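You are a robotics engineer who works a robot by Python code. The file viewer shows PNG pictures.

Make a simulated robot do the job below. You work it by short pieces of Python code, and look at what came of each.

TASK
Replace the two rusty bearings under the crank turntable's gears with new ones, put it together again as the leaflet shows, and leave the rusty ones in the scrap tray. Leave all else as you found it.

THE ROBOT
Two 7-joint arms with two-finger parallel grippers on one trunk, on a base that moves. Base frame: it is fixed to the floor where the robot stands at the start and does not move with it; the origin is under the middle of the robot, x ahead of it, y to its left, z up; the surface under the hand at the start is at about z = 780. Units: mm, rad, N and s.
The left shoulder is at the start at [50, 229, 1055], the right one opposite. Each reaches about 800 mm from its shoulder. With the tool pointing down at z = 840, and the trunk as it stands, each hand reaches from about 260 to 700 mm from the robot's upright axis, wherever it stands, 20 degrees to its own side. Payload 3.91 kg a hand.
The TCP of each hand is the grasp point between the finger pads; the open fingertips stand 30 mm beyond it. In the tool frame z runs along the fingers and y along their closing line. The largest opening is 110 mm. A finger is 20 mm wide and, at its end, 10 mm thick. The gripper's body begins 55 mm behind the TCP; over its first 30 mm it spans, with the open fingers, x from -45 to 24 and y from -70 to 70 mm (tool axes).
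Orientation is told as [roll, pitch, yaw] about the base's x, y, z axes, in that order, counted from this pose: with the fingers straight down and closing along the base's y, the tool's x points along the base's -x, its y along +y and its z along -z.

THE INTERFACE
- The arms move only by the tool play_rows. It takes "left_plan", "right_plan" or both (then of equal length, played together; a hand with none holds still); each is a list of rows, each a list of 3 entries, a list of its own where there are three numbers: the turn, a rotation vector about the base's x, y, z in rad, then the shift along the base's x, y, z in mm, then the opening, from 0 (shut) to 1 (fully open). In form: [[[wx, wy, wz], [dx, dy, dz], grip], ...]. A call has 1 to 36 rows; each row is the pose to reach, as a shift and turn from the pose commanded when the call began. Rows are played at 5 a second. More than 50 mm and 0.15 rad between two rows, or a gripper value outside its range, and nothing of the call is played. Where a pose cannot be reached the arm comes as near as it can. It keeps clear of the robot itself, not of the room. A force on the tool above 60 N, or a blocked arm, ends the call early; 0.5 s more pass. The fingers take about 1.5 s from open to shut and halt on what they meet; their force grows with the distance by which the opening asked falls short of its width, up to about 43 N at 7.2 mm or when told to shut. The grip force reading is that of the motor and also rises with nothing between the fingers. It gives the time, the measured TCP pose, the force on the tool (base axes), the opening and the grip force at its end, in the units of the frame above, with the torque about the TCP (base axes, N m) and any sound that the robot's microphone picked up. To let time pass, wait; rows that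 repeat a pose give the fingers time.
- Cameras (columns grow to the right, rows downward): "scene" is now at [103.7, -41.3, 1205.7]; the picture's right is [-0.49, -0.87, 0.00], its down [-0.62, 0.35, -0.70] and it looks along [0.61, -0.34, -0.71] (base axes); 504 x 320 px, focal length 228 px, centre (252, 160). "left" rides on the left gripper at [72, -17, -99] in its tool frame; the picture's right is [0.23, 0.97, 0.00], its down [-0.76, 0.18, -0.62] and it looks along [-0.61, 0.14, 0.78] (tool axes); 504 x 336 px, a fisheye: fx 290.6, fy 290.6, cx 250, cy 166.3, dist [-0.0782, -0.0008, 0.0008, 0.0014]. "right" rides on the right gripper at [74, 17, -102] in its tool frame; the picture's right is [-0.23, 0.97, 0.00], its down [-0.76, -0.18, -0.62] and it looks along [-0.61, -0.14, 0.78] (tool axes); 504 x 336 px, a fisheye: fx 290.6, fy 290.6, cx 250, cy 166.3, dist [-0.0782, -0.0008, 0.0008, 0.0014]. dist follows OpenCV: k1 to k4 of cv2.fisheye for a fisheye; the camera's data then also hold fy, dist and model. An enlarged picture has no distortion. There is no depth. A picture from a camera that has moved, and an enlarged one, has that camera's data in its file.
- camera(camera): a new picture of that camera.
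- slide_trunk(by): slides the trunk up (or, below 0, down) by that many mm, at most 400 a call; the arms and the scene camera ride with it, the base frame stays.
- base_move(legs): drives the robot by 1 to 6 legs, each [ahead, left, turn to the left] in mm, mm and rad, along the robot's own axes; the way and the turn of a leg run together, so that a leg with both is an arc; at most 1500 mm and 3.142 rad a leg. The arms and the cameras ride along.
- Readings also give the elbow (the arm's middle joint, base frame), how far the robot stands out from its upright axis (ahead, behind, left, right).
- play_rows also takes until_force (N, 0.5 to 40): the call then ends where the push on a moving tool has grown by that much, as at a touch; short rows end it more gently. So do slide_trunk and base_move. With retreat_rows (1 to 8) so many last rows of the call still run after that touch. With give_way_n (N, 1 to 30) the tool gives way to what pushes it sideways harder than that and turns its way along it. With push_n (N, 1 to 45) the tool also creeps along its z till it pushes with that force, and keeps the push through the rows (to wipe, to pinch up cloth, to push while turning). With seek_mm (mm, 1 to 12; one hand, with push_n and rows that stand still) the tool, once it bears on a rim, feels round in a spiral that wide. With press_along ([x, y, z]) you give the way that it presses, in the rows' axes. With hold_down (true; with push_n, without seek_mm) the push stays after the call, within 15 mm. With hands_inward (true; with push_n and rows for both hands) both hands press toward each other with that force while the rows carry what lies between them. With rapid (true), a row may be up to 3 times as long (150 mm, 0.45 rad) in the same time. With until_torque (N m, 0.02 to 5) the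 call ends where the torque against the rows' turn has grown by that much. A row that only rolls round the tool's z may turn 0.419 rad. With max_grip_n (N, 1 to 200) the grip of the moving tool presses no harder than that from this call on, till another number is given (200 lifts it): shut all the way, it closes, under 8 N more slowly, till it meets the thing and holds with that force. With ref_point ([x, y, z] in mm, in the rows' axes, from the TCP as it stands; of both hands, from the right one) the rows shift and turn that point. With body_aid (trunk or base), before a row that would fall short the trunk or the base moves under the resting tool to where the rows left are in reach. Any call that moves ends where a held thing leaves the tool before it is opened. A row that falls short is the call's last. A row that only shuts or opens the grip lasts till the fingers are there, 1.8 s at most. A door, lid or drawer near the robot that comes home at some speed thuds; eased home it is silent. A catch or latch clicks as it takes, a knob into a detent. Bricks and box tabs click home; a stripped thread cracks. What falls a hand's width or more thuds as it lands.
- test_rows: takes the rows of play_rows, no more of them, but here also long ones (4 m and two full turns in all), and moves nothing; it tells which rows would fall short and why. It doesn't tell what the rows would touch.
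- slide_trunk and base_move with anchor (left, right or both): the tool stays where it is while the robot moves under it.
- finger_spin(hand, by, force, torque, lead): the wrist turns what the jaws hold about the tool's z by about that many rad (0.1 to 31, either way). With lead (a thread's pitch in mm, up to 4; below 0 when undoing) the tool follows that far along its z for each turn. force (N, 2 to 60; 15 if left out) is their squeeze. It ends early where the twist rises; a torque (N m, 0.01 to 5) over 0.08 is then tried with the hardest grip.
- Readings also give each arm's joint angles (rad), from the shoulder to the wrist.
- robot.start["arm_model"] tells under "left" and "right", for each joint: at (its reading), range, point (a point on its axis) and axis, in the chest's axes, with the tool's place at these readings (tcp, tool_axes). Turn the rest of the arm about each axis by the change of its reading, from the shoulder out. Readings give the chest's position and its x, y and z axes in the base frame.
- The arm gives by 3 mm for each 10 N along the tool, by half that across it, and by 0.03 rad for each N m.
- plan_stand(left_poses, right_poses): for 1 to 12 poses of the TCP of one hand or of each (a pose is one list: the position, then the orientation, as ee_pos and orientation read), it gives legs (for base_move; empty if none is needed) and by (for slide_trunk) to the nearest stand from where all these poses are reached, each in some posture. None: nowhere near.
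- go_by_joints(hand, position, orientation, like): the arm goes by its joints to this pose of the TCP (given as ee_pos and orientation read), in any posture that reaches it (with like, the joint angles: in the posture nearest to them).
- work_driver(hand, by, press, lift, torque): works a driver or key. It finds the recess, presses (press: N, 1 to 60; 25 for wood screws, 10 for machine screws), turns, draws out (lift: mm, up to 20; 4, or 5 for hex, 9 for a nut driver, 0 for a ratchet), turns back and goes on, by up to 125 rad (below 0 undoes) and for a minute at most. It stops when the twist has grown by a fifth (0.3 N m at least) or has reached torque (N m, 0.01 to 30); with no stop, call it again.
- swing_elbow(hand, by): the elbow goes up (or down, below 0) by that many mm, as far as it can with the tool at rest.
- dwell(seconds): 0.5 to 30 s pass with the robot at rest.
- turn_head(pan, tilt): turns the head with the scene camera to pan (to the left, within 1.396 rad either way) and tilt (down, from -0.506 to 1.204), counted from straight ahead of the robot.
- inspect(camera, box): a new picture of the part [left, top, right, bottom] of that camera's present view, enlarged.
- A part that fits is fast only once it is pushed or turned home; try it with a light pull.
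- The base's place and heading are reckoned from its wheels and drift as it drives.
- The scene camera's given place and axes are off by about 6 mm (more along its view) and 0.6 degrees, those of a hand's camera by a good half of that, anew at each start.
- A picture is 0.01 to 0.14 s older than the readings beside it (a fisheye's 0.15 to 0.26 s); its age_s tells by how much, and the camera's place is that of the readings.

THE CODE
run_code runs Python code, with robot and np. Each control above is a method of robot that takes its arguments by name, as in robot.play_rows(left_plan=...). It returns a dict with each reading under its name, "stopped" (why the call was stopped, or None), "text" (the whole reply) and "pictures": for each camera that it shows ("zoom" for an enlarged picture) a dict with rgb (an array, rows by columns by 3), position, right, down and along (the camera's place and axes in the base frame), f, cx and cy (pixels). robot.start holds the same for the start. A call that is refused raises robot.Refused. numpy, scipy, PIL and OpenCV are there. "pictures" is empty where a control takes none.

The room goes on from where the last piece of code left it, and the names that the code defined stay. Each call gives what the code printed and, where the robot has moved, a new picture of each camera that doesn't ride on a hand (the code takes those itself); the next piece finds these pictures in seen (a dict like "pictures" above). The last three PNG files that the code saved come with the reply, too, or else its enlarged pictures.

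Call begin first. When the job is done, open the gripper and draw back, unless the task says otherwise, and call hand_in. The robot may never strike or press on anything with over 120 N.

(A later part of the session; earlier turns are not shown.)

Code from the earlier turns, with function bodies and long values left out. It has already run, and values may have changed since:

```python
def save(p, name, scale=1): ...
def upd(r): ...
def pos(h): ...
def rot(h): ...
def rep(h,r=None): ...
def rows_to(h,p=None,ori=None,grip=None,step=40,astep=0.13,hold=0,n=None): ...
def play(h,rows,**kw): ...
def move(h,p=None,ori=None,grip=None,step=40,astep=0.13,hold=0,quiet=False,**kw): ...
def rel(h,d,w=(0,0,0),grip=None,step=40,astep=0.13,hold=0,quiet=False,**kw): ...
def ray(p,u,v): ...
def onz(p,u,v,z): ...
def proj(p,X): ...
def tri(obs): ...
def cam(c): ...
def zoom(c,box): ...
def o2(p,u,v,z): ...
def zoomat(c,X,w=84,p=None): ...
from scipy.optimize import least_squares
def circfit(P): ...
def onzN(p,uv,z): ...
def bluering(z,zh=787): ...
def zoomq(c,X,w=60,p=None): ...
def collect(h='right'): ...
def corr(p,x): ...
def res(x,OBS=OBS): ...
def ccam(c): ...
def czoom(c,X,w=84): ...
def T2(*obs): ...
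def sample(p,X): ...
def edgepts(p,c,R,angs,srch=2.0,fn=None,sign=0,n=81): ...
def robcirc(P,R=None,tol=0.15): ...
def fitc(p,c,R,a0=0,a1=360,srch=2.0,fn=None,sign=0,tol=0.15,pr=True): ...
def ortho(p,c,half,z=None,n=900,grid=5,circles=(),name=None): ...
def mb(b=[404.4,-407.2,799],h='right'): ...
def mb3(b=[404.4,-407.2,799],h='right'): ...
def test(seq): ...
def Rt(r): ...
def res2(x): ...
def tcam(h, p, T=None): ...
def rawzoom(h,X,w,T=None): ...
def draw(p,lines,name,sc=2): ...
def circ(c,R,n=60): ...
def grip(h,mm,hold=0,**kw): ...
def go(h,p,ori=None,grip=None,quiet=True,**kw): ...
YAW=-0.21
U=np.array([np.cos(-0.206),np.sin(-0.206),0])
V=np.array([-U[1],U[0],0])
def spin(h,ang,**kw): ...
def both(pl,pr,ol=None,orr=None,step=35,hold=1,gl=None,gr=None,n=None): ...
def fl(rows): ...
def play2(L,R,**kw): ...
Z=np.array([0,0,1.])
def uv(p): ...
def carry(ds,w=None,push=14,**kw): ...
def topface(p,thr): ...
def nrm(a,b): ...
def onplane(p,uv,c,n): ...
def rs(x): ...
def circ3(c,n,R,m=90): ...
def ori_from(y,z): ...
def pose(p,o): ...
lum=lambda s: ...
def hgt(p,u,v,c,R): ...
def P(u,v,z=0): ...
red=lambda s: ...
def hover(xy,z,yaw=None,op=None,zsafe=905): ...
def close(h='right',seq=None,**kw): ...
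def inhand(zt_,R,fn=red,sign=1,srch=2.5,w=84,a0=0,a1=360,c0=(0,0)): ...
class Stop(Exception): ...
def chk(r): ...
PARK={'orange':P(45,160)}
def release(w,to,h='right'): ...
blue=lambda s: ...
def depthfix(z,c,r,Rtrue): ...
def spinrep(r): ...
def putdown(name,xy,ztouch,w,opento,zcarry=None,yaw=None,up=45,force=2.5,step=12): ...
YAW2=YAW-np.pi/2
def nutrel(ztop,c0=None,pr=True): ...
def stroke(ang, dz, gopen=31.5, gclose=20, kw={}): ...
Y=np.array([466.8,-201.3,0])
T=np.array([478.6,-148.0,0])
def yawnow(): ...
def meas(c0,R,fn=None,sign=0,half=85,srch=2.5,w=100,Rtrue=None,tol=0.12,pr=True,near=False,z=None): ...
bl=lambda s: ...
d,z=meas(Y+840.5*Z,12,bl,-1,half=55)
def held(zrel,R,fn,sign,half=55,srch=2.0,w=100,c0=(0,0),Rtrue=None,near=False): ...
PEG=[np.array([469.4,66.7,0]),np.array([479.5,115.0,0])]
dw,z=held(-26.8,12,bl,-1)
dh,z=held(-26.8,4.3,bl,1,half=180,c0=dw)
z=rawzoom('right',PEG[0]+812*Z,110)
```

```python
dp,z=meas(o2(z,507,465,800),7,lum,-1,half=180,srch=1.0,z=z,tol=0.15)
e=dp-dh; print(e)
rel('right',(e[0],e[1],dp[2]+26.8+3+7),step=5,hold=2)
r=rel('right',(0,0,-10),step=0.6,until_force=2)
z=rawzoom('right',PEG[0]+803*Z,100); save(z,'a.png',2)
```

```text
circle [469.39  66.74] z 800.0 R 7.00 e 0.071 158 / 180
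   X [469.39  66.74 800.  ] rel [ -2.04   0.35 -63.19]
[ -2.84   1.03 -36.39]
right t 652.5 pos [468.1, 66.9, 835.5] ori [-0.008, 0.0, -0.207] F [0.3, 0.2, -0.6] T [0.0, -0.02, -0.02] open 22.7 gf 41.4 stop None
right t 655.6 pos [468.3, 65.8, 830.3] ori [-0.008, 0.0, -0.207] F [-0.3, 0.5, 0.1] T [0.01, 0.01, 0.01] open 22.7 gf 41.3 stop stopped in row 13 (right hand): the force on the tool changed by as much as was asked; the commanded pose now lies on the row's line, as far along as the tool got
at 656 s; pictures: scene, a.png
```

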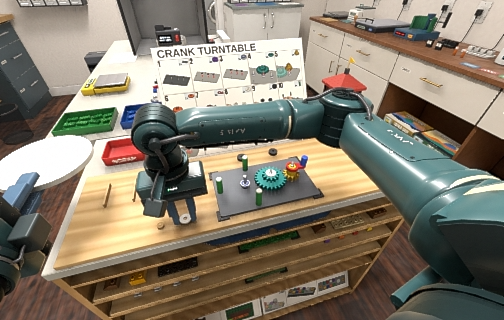

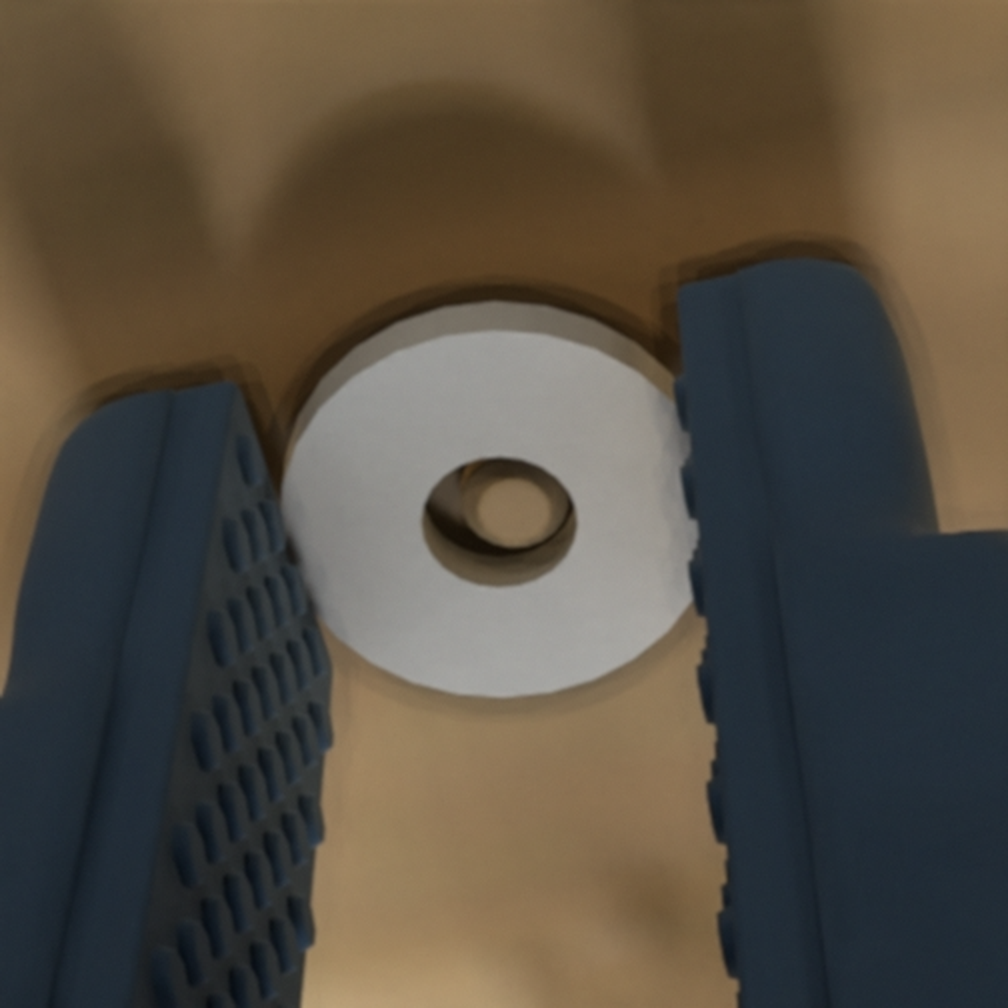

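```python
release(24,33); rel('right',(0,0,30),step=6,quiet=True)
hover(T,872,yaw=YAW,op=28,zsafe=900)
def washer(c0,ztop):
    z=rawzoom('right',np.r_[c0[:2],ztop],100)
    yw=np.degrees(yawnow())
    Pn=edgepts(z,np.r_[c0[:2],ztop],12,np.radians(np.arange(yw-60,yw+60,2.)),2.0,fn=lambda s:s.min(1),sign=-1)
    cc,r_,e,inl=robcirc(Pn,12,0.1)
    # refine with a fixed radius
    s_=least_squares(lambda c:np.linalg.norm(Pn[inl,:2]-c,axis=1)-12.1,cc)
    X=np.r_[s_.x,ztop]; print('washer',X,'R %.2f n %d'%(r_,inl.sum()),'rel',X-z['tcp']); z['c']=X
    return X-z['tcp'],z
d,z=washer(T,830.3); draw(z,[circ(z['c'],12.1)],'a.png')
rel('right',(d[0],d[1],-9),step=4,hold=2)
d,z=washer(T,830.3)
if np.linalg.norm(d[:2])>0.7: rel('right',(d[0],d[1],0),hold=2); d,z=washer(T,830.3)
r=rel('right',(0,0,-10),step=0.6,until_force=2)
d,z=washer(T,830.3); draw(z,[circ(z['c'],12.1)],'b.png')
```

```text
right t 657.0 pos [468.5, 65.7, 830.2] ori [-0.008, 0.0, -0.207] F [-0.1, -0.8, 0.3] T [0.02, 0.01, -0.01] open 32.7 gf 0.1 stop None
right t 663.1 pos [477.8, -148.0, 872.2] ori [-0.002, 0.004, -0.214] F [0.8, -0.1, 0.2] T [0.01, -0.01, 0.04] open 27.8 gf 0.0 stop None
washer [ 477.95 -147.62  830.3 ] R 12.00 n 60 rel [ -0.32  -0.24 -41.84]
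right t 664.2 pos [476.7, -148.2, 864.1] ori [-0.002, 0.004, -0.212] F [0.8, -0.2, -0.3] T [0.02, 0.0, 0.01] open 27.8 gf 0.1 stop None
washer [ 477.99 -147.7   830.3 ] R 12.02 n 60 rel [ -0.41  -0.33 -33.75]
right t 667.8 pos [477.4, -147.3, 857.3] ori [-0.002, 0.004, -0.214] F [0.3, 0.2, -0.3] T [0.01, 0.05, 0.0] open 27.8 gf 0.3 stop stopped in row 15 (right hand): the force on the tool changed by as much as was asked; the commanded pose now lies on the row's line, as far along as the tool got
washer [ 477.86 -147.47  830.3 ] R 12.03 n 60 rel [ -0.91  -0.53 -26.2 ]
at 668 s; pictures: scene, a.png, b.png
```

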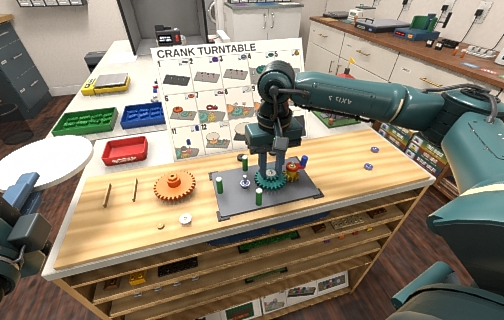

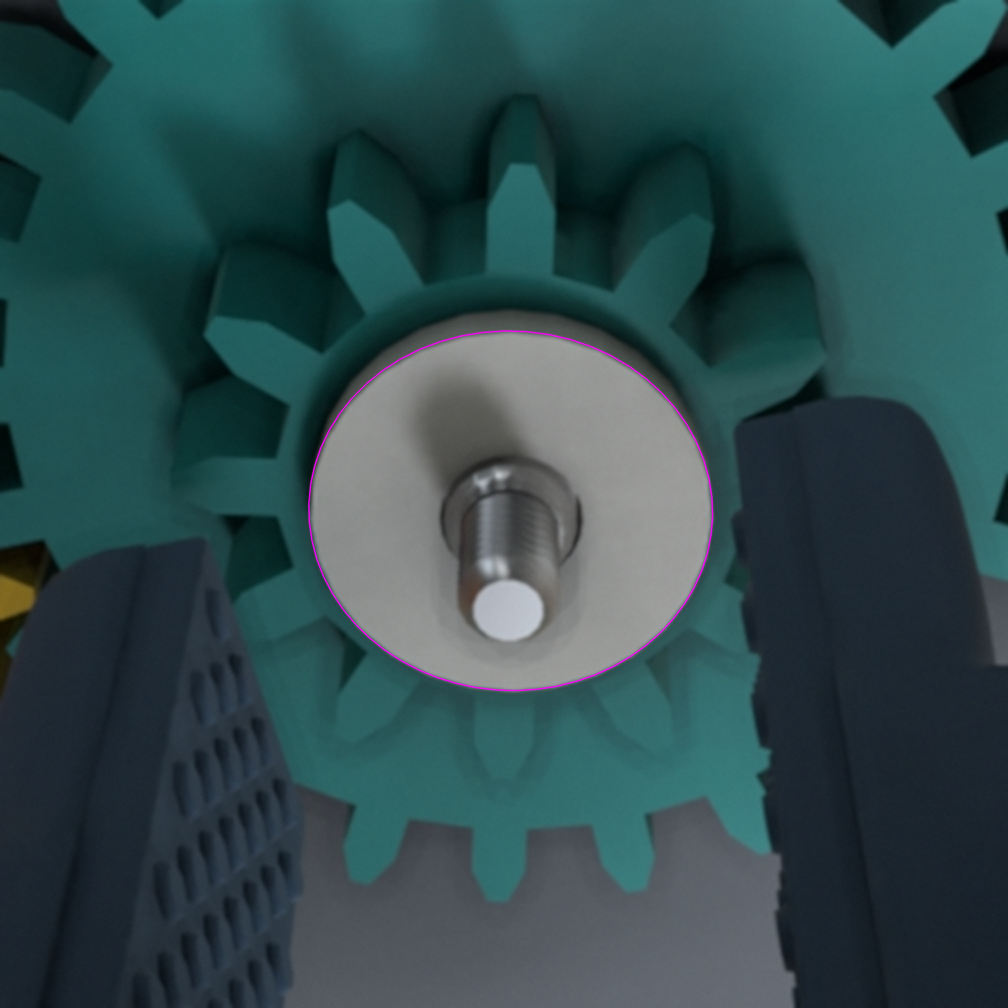

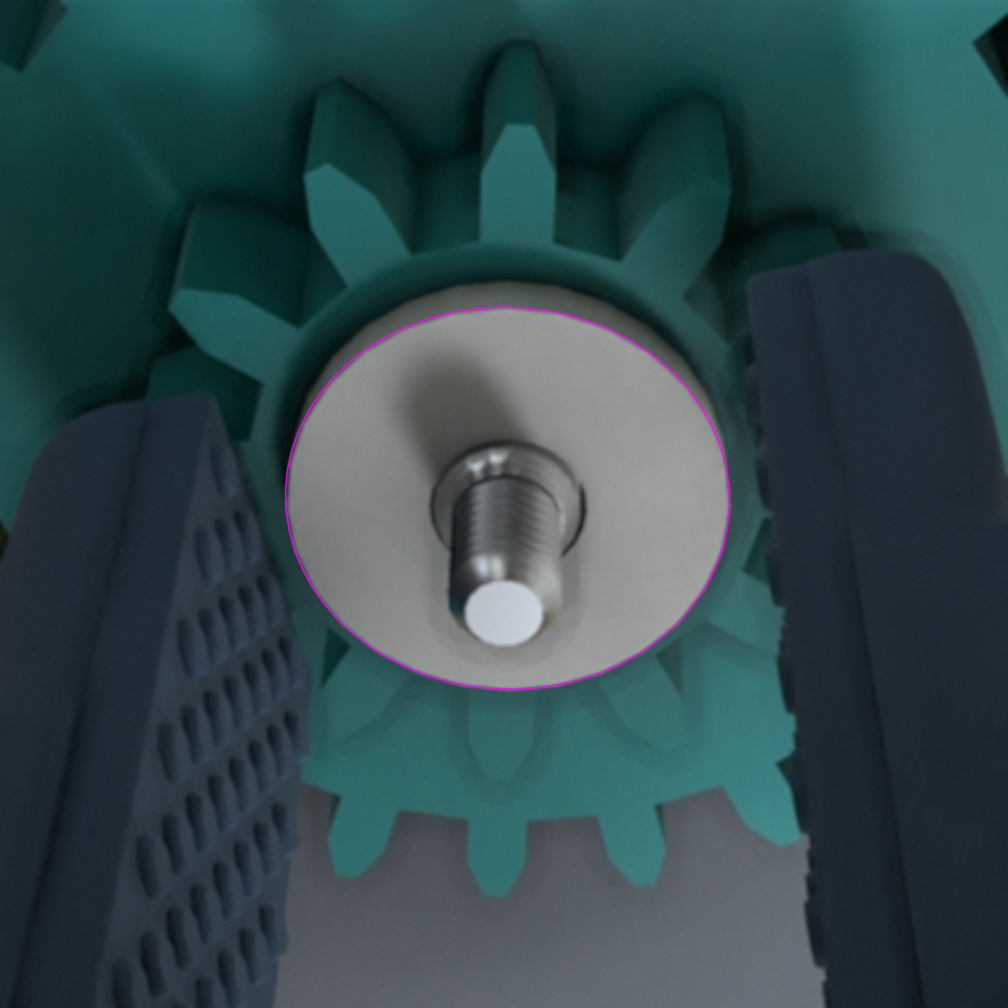

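```python
rel('right',(0,0,0.4),hold=1,quiet=True)
close(seq=[22,20,16])
r=chk(rel('right',(0,0,13),step=1,hold=2,until_force=3))
chk(rel('right',(0,0,22),step=3,hold=1,quiet=True))
chk(move('right',PEG[1]+892*Z,[0,0,YAW],step=12,astep=0.1,hold=1))
chk(move('right',PEG[1]+862*Z,[0,0,YAW],step=8,hold=2))
dh,z=held(-26.5,4.23,bl,1,half=180)
dp,z=meas(PEG[1]+800*Z,7,lum,-1,half=180,srch=1.5,tol=0.15,w=110)
draw(z,[circ(z['c'],7),circ(dh+z['tcp'],4.23)],'a.png')
```

```text
right t 670.1 pos [477.3, -147.5, 857.3] ori [-0.004, 0.004, -0.214] F [-0.4, -0.7, 0.1] T [0.02, 0.03, 0.02] open 22.4 gf 40.2 stop None
   mean [-0.23, -0.29, 0.1]
right t 673.3 pos [477.3, -147.2, 869.8] ori [-0.002, 0.004, -0.214] F [0.0, 0.1, 0.9] T [-0.01, -0.02, 0.03] open 22.4 gf 40.4 stop None
right t 680.1 pos [480.2, 115.6, 892.0] ori [-0.007, -0.003, -0.211] F [-0.3, 0.5, 0.4] T [-0.02, 0.01, -0.01] open 22.4 gf 41.0 stop None
right t 681.4 pos [478.3, 113.8, 861.6] ori [0.005, 0.004, -0.211] F [1.3, 0.6, 0.2] T [0.0, -0.01, 0.01] open 22.4 gf 41.2 stop None
circle [-0.22  0.01] z -26.5 R 4.28 e 0.025 180 / 180
   X [ -0.22   0.01 -26.5 ] rel [ -0.22   0.01 -26.5 ]
circle [478.41 115.72] z 800.0 R 6.89 e 0.064 119 / 180
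   X [478.41 115.72 800.  ] rel [ -0.99   1.69 -62.04]
at 681 s; pictures: scene, a.png
```

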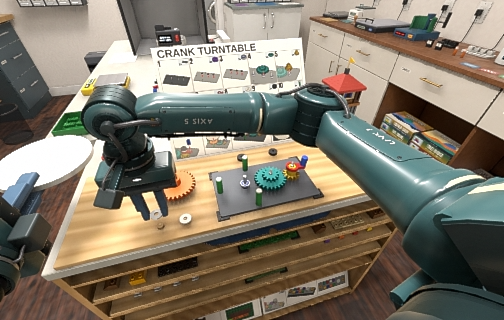

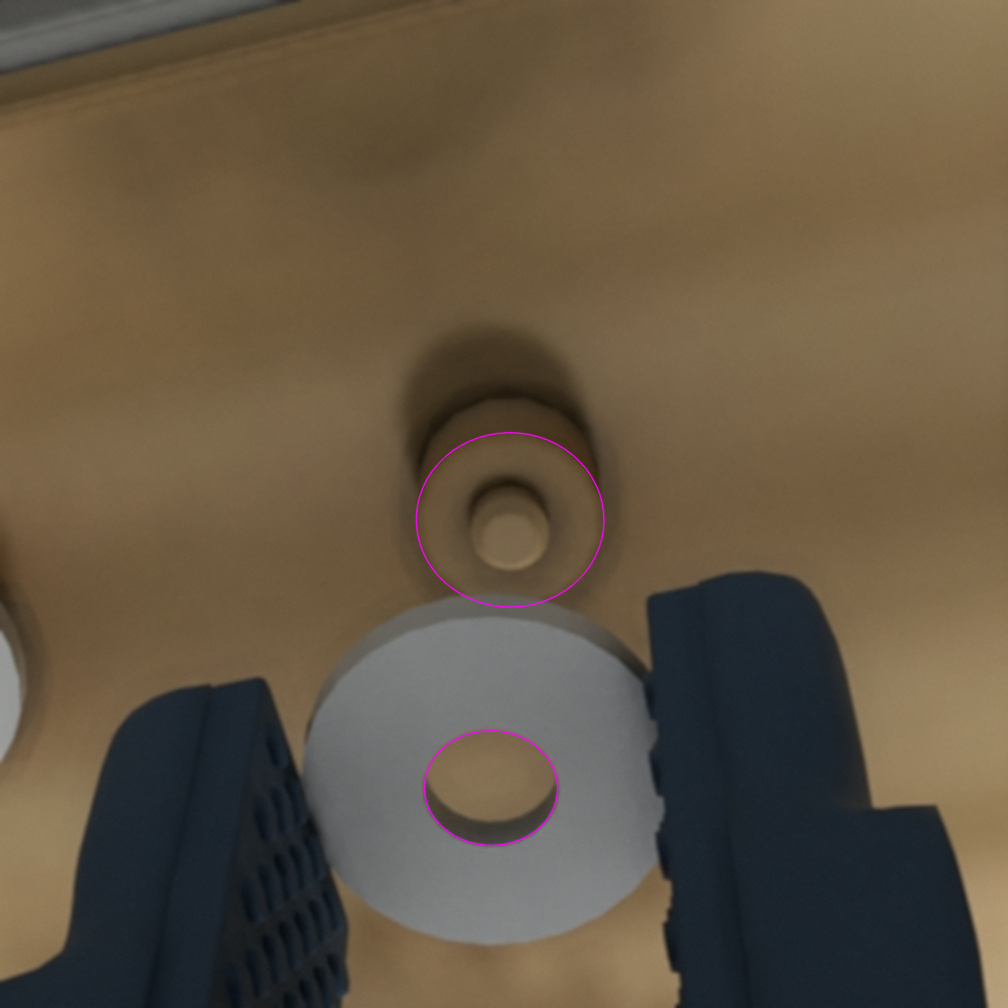

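```python
e=dp-dh; print(e)
rel('right',(e[0],e[1],e[2]+3+7),step=5,hold=2)
r=rel('right',(0,0,-10),step=0.6,until_force=2)
z=rawzoom('right',PEG[1]+803*Z,100); save(z,'a.png',2)
if r['stopped'] and pos('right')[2]<831.2:
    release(24,33); rel('right',(0,0,30),step=6,quiet=True)
    hover(Y,897,yaw=YAW2,op=42,zsafe=905)
    z=rawzoom('right',Y-8*V+840*Z,130); CV=z; save(z,'b.png',2)
```

```text
[ -0.77   1.69 -35.54]
right t 683.1 pos [477.4, 115.1, 837.4] ori [0.005, 0.004, -0.211] F [0.5, 0.5, -0.4] T [0.02, 0.01, -0.01] open 22.4 gf 40.9 stop None
right t 687.0 pos [478.9, 116.4, 829.3] ori [0.005, 0.004, -0.211] F [-0.3, -0.1, -0.3] T [0.0, -0.04, -0.01] open 22.4 gf 40.5 stop stopped in row 17 (right hand): the force on the tool changed by as much as was asked; the commanded pose now lies on the row's line, as far along as the tool got
right t 688.5 pos [479.0, 116.4, 829.2] ori [0.005, 0.004, -0.211] F [-0.6, 0.4, 0.3] T [0.0, 0.0, -0.02] open 33.3 gf 0.1 stop None
right t 695.0 pos [467.1, -200.7, 896.4] ori [0.0, -0.001, -1.777] F [-0.3, -0.5, 0.5] T [-0.02, 0.03, 0.02] open 42.2 gf 0.0 stop None
at 695 s; pictures: scene, a.png, b.png
```

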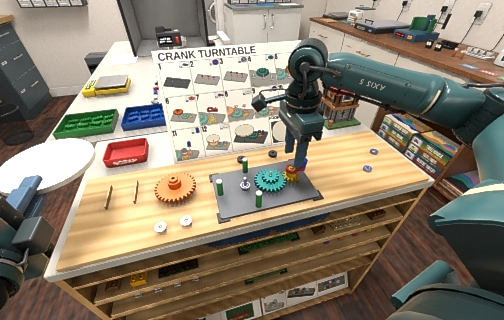

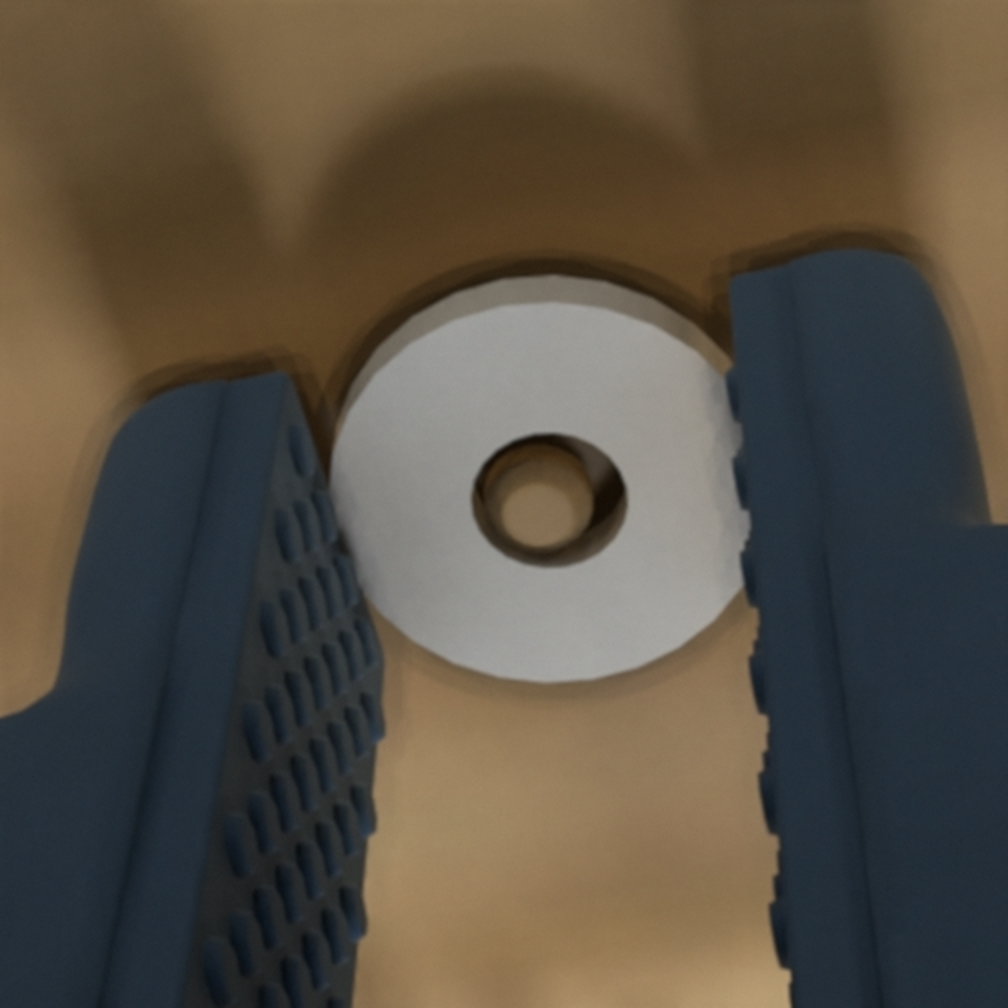

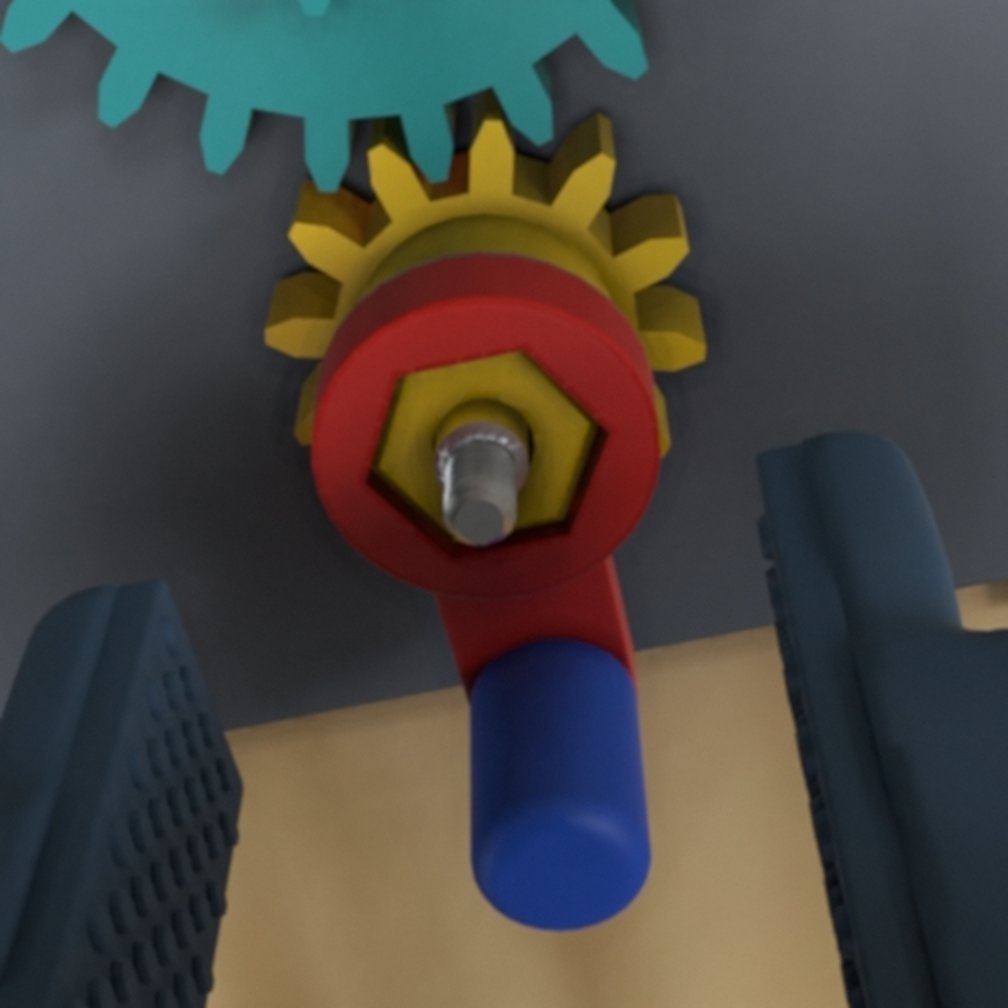

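```python
rg=lambda s:s[:,0]-s[:,1]
cs,rs_=fitc(CV,o2(CV,480,521,849),2.1,srch=0.8); print(cs-CV['tcp'])
d,z=meas(Y+837*Z,15,rg,-1,half=100,z=CV)
d,z=meas(Y+837*Z,15,rg,-1,half=100,z=CV,srch=1); draw(z,[circ(z['c'],z['r'])],'a.png')
rel('right',(d[0],d[1],-25),step=5,hold=1,grip=52/110)
d,z=meas(Y+837*Z,15,rg,-1,half=100,srch=1.5,w=130)
rel('right',(d[0],d[1],836.8-z['tcp'][2]),step=4,hold=1,until_force=3)
YG_pre=rawzoom('right',Y+822*Z,200); save(YG_pre,'b.png',2)
```

```text
circle [ 465.55 -202.29] z 849.0 R 2.25 e 0.075 106 / 180
[ -1.54  -0.52 -47.57]
circle [ 466.46 -201.88] z 837.0 R 15.40 e 0.056 49 / 100
   X [ 466.46 -201.88  837.  ] rel [ -0.63  -0.11 -59.57]
circle [ 466.41 -202.02] z 837.0 R 15.33 e 0.058 49 / 100
   X [ 466.41 -202.02  837.  ] rel [ -0.68  -0.25 -59.57]
right t 696.5 pos [465.8, -202.4, 871.8] ori [-0.002, -0.001, -1.777] F [-0.1, 0.2, -0.1] T [0.01, 0.0, -0.01] open 52.3 gf 0.0 stop None
circle [ 466.24 -199.76] z 837.0 R 15.12 e 0.062 57 / 100
   X [ 466.24 -199.76  837.  ] rel [ -0.6    2.84 -34.94]
right t 698.7 pos [465.9, -199.5, 835.2] ori [-0.002, -0.001, -1.777] F [0.0, 0.1, -0.4] T [0.0, -0.02, -0.01] open 52.3 gf 0.1 stop None
at 699 s; pictures: scene, a.png, b.png
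```

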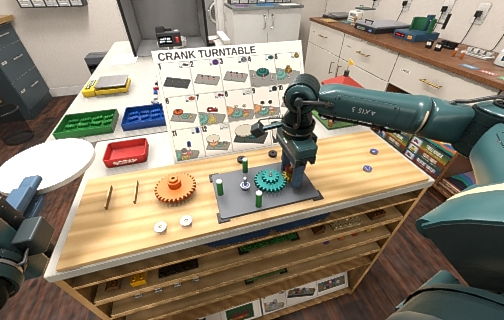

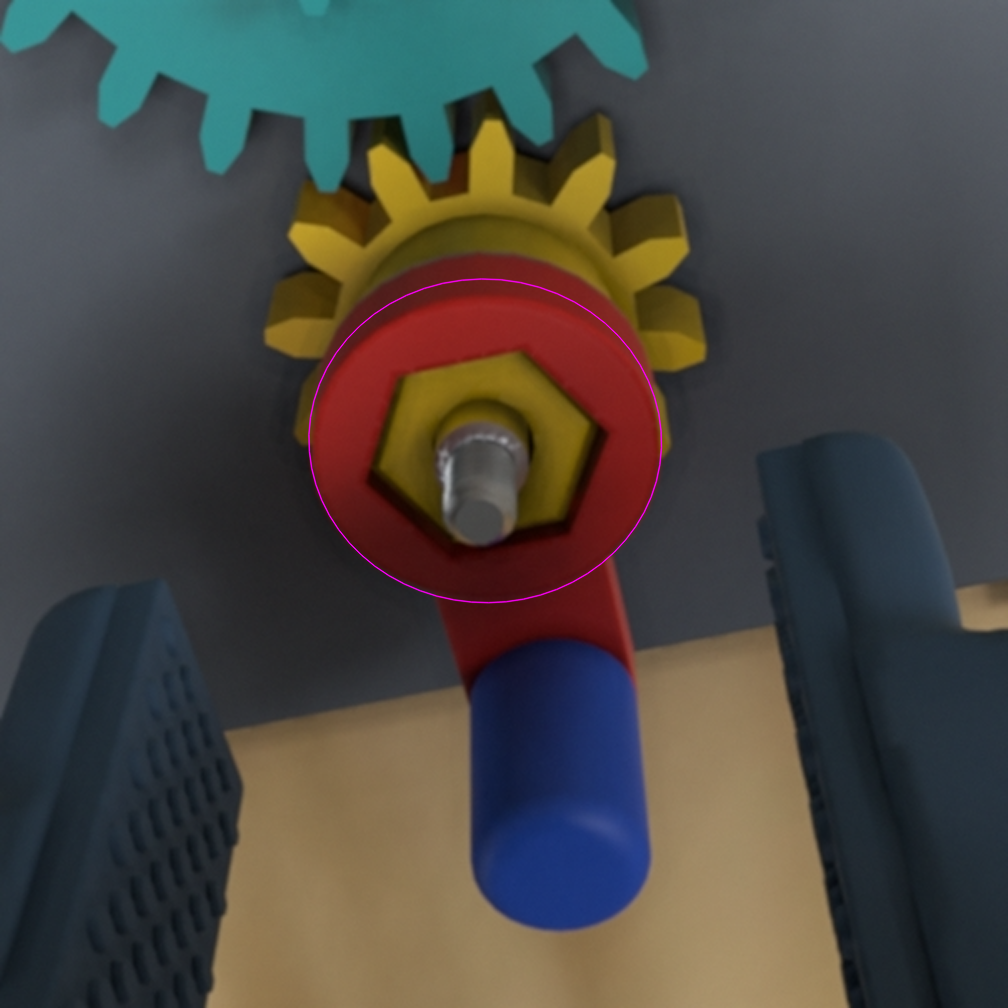

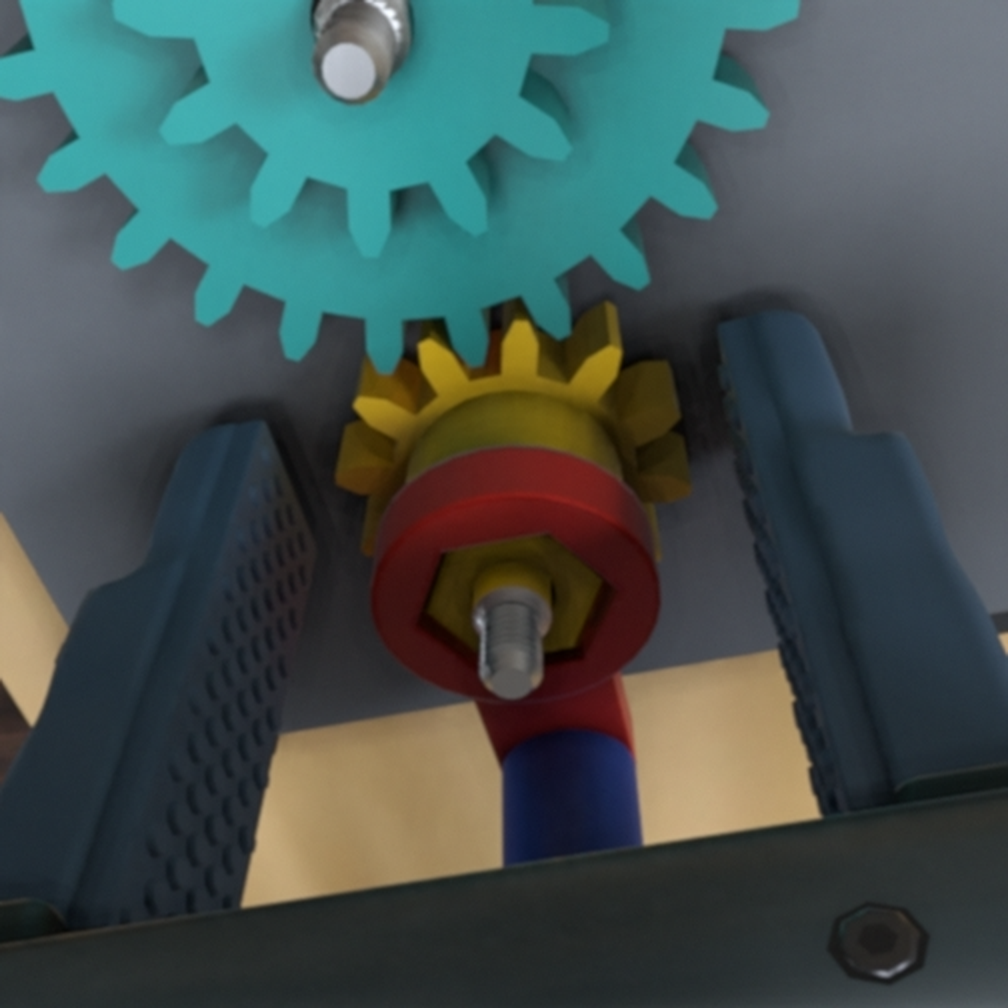

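```python
def stud(c0,ztop,srch=1.6,pr=True,w=70,z=None):
    z=z or rawzoom('right',np.r_[c0[:2],ztop],w)
    best=None
    # coarse: best matching circle of R 2.2 by edge strength
    ang=np.radians(np.arange(0,360,15.)); 
    for dx in np.arange(-srch*1.6,srch*1.6+.01,0.2):
        for dy in np.arange(-srch*1.6,srch*1.6+.01,0.2):
            c=np.array([c0[0]+dx,c0[1]+dy,ztop]); e=np.c_[np.cos(ang),np.sin(ang),0*ang]
            a=sample(z,c+2.0*e); b=sample(z,c+2.4*e); m=sample(z,c+1.2*e)
            sc=np.nanmean(np.minimum(np.linalg.norm(a-b,axis=1),40))-1.5*np.nanmean(np.linalg.norm(a-np.nanmean(m,0),axis=1))
            if best is None or sc>best[0]: best=(sc,c)
    c,r_=fitc(z,best[1],2.2,srch=0.35,tol=0.08,pr=False)
    z['c']=c; z['r']=r_
    if pr: print('stud',c,'R %.2f'%r_,'sc %.1f'%best[0],'rel',c-z['tcp'])
    return c-z['tcp'],z
d,z=stud(Y+[-0.5,-0.5,0],849); draw(z,[circ(z['c'],z['r']),circ(np.r_[z['c'][:2],837],15)],'a.png')
```

```text
stud [ 464.79 -204.12  849.  ] R 2.22 sc 4.3 rel [-2.1  -4.27 13.41]
at 699 s; pictures: a.png
```

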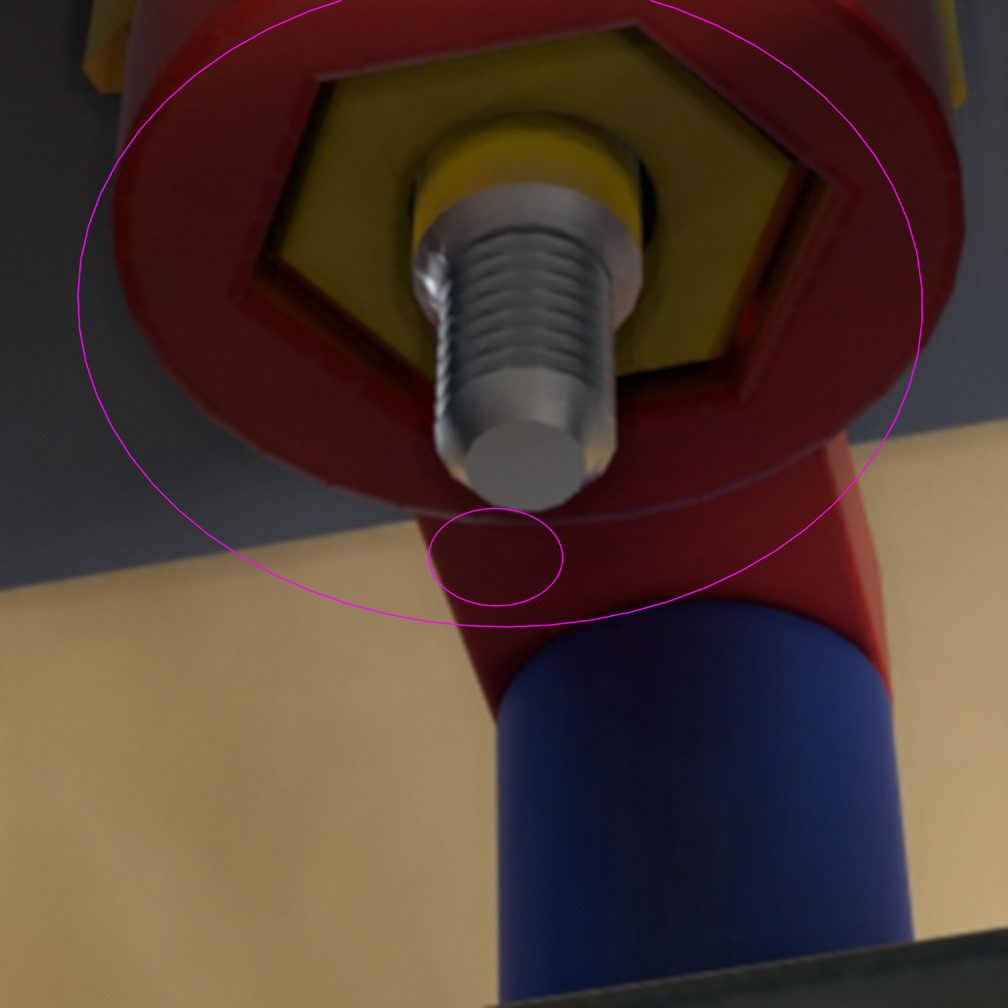

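```python
for zz in (848,849,850,851): print(zz,o2(z,525,467,zz)-z['tcp'],np.linalg.norm(o2(z,466,467,zz)-o2(z,584,467,zz)))
for zz in (836,837,838): print(zz,o2(z,540,215,zz)-z['tcp'],np.linalg.norm(o2(z,115,215,zz)-o2(z,965,215,zz)), o2(z,537,521,zz)-z['tcp'])
print(z['tcp'])
```

```text
848 [ 0.12 -1.88 12.41] 3.8721699288213465
849 [ 0.51 -1.06 13.41] 3.8299327290233527
850 [ 0.89 -0.24 14.41] 3.7876955292254104
851 [ 1.28  0.57 15.41] 3.745458329427405
836 [ 0.96 -1.09  0.41] 29.846655020131813 [ -5.3  -14.33   0.41]
837 [ 1.29 -0.38  1.41] 29.558773213483267 [ -4.9  -13.49   1.41]
838 [1.63 0.34 2.41] 29.270891406834675 [ -4.51 -12.65   2.41]
[ 466.89 -199.85  835.59]
at 699 s; pictures: none, as the robot has not moved
```

```python
rel('right',(0.6,-1.2,0.3),hold=1)
close(seq=[46,42,38,34])
YG0=rawzoom('right',Y+822*Z,200); YG0s=rawzoom('right',Y+840*Z,90); YGpose=(pos('right'),rot('right'))
r=rel('right',(0,0,4),step=0.7,hold=3,until_force=2.5); print(r.get('right_mean force'))
save(zoomat('scene',Y+825*Z,84),'b.png',2); save(YG0,'a.png',2)
```

```text
right t 699.3 pos [467.6, -200.2, 836.2] ori [-0.002, 0.002, -1.777] F [-0.3, -0.1, 0.1] T [-0.02, 0.01, -0.05] open 52.3 gf 0.1 stop None
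right t 701.3 pos [467.7, -200.1, 836.2] ori [-0.003, 0.0, -1.776] F [-0.7, -0.5, 0.0] T [-0.02, 0.03, 0.02] open 39.1 gf 42.5 stop None
   mean [-0.15, -0.06, 0.07]
right t 703.3 pos [467.0, -201.9, 839.7] ori [-0.001, 0.0, -1.778] F [0.3, 0.0, -0.5] T [-0.02, 0.01, 0.04] open 39.1 gf 42.6 stop None
[0.02, 0.37, -0.31]
at 703 s; pictures: scene, b.png, a.png
```

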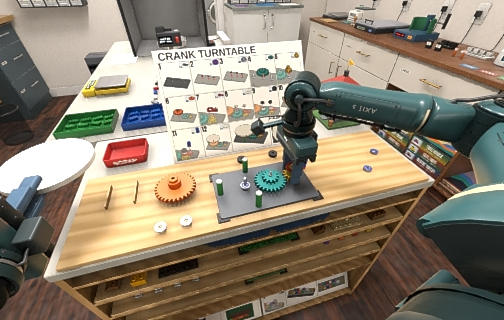

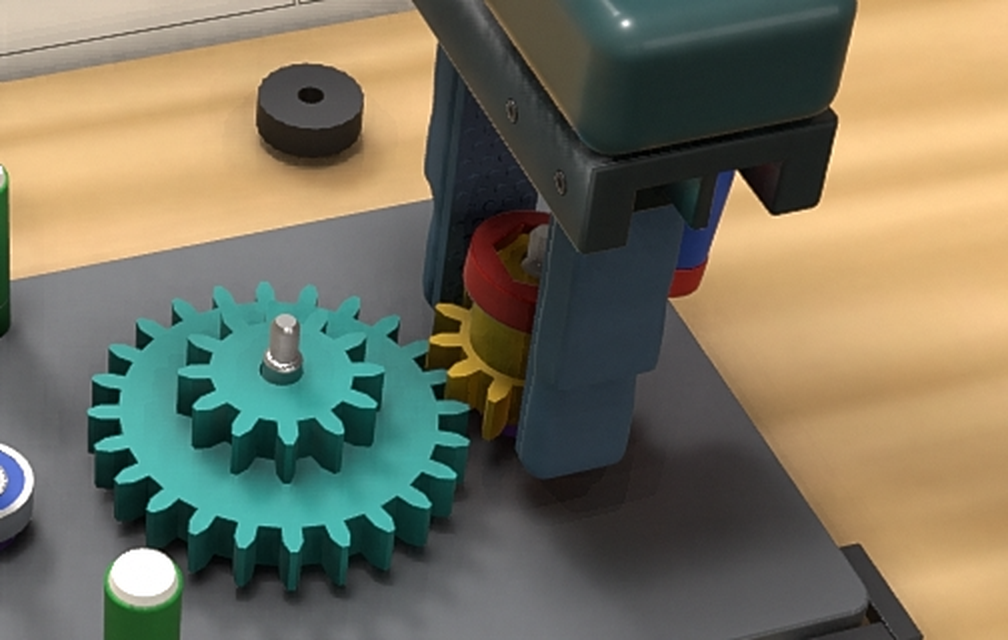

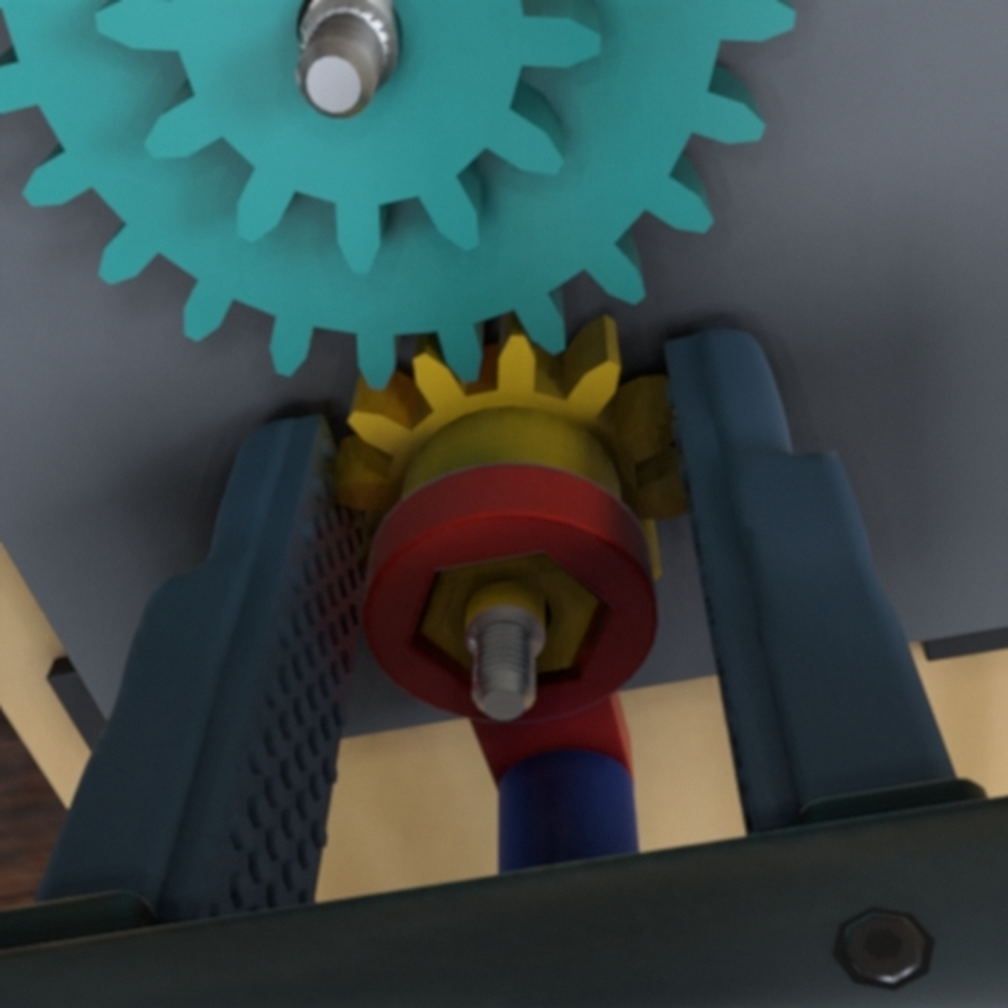

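```python
r=chk(rel('right',(0,0,22),step=1.5,hold=2,until_force=2.5))
r=chk(rel('right',(0,0,26),step=1.5,hold=2,until_force=2.5))
save(zoomat('scene',Y+835*Z,84),'b.png',2)
YG1=rawzoom('right',pos('right')-25*Z+25*V,200); save(YG1,'a.png',2)
```

```text
right t 706.9 pos [467.7, -200.1, 861.0] ori [-0.001, 0.0, -1.778] F [0.5, -0.5, -0.2] T [0.01, 0.0, -0.02] open 39.0 gf 42.9 stop None
right t 711.1 pos [466.5, -199.8, 889.1] ori [-0.002, 0.001, -1.775] F [-0.5, 0.5, -1.0] T [-0.01, 0.04, -0.01] open 39.1 gf 41.8 stop None
at 711 s; pictures: scene, b.png, a.png
```

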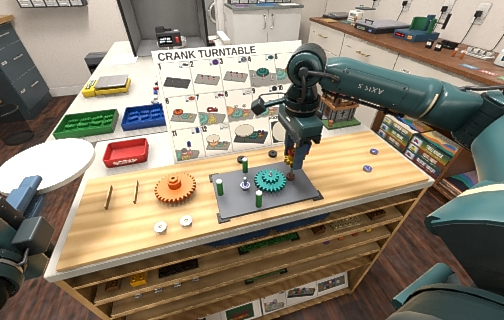

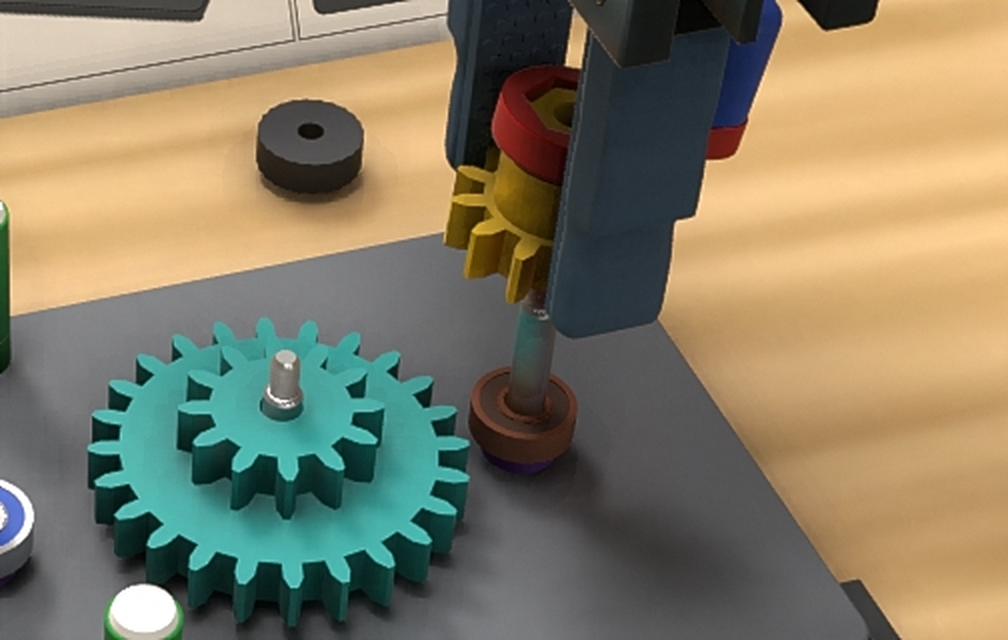

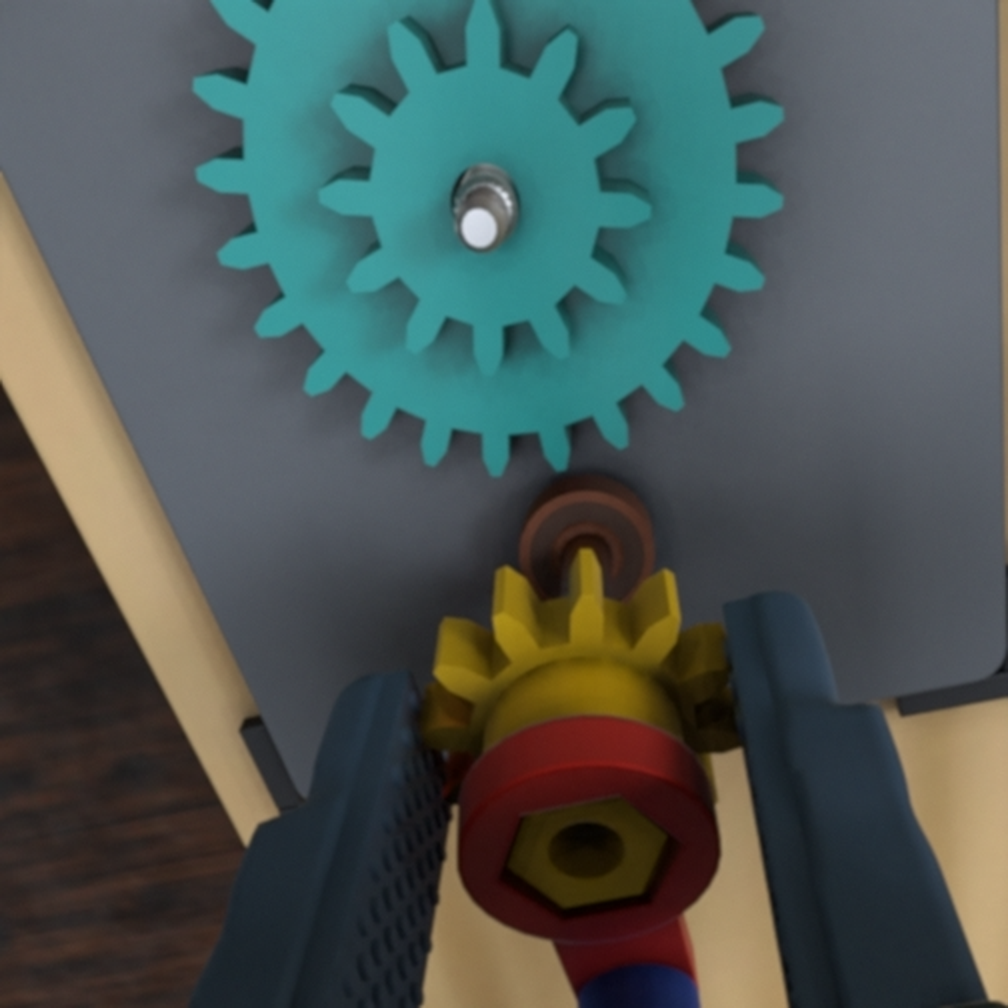

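```python
chk(rel('right',(0,0,5),step=3,quiet=True))
putdown('yellow',P(-35,-222),823.3,40,52,yaw=YAW2,up=75)
save(rawzoom('right',PARK['yellow']+810*Z,150),'a.png',2)
hover(T,885,yaw=YAW,op=52,zsafe=905)
z=rawzoom('right',T+825*Z,190); TV=z; save(z,'b.png',2)
```

```text
right t 719.0 pos [412.1, -296.4, 825.8] ori [0.007, 0.001, -1.778] F [0.3, 0.4, 0.2] T [-0.01, -0.02, -0.01] open 39.1 gf 42.0 stop stopped in row 8 (right hand): the force on the tool changed by as much as was asked; the commanded pose now lies on the row's line, as far along as the tool got
right t 720.2 pos [412.1, -296.5, 825.8] ori [0.007, 0.001, -1.778] F [0.2, 0.7, -0.2] T [0.0, -0.02, -0.04] open 52.4 gf 0.1 stop None
right t 727.7 pos [480.0, -147.2, 884.2] ori [0.002, 0.0, -0.213] F [-0.3, 0.4, -0.1] T [0.0, 0.02, 0.0] open 52.4 gf 0.1 stop None
at 728 s; pictures: scene, a.png, b.png
```

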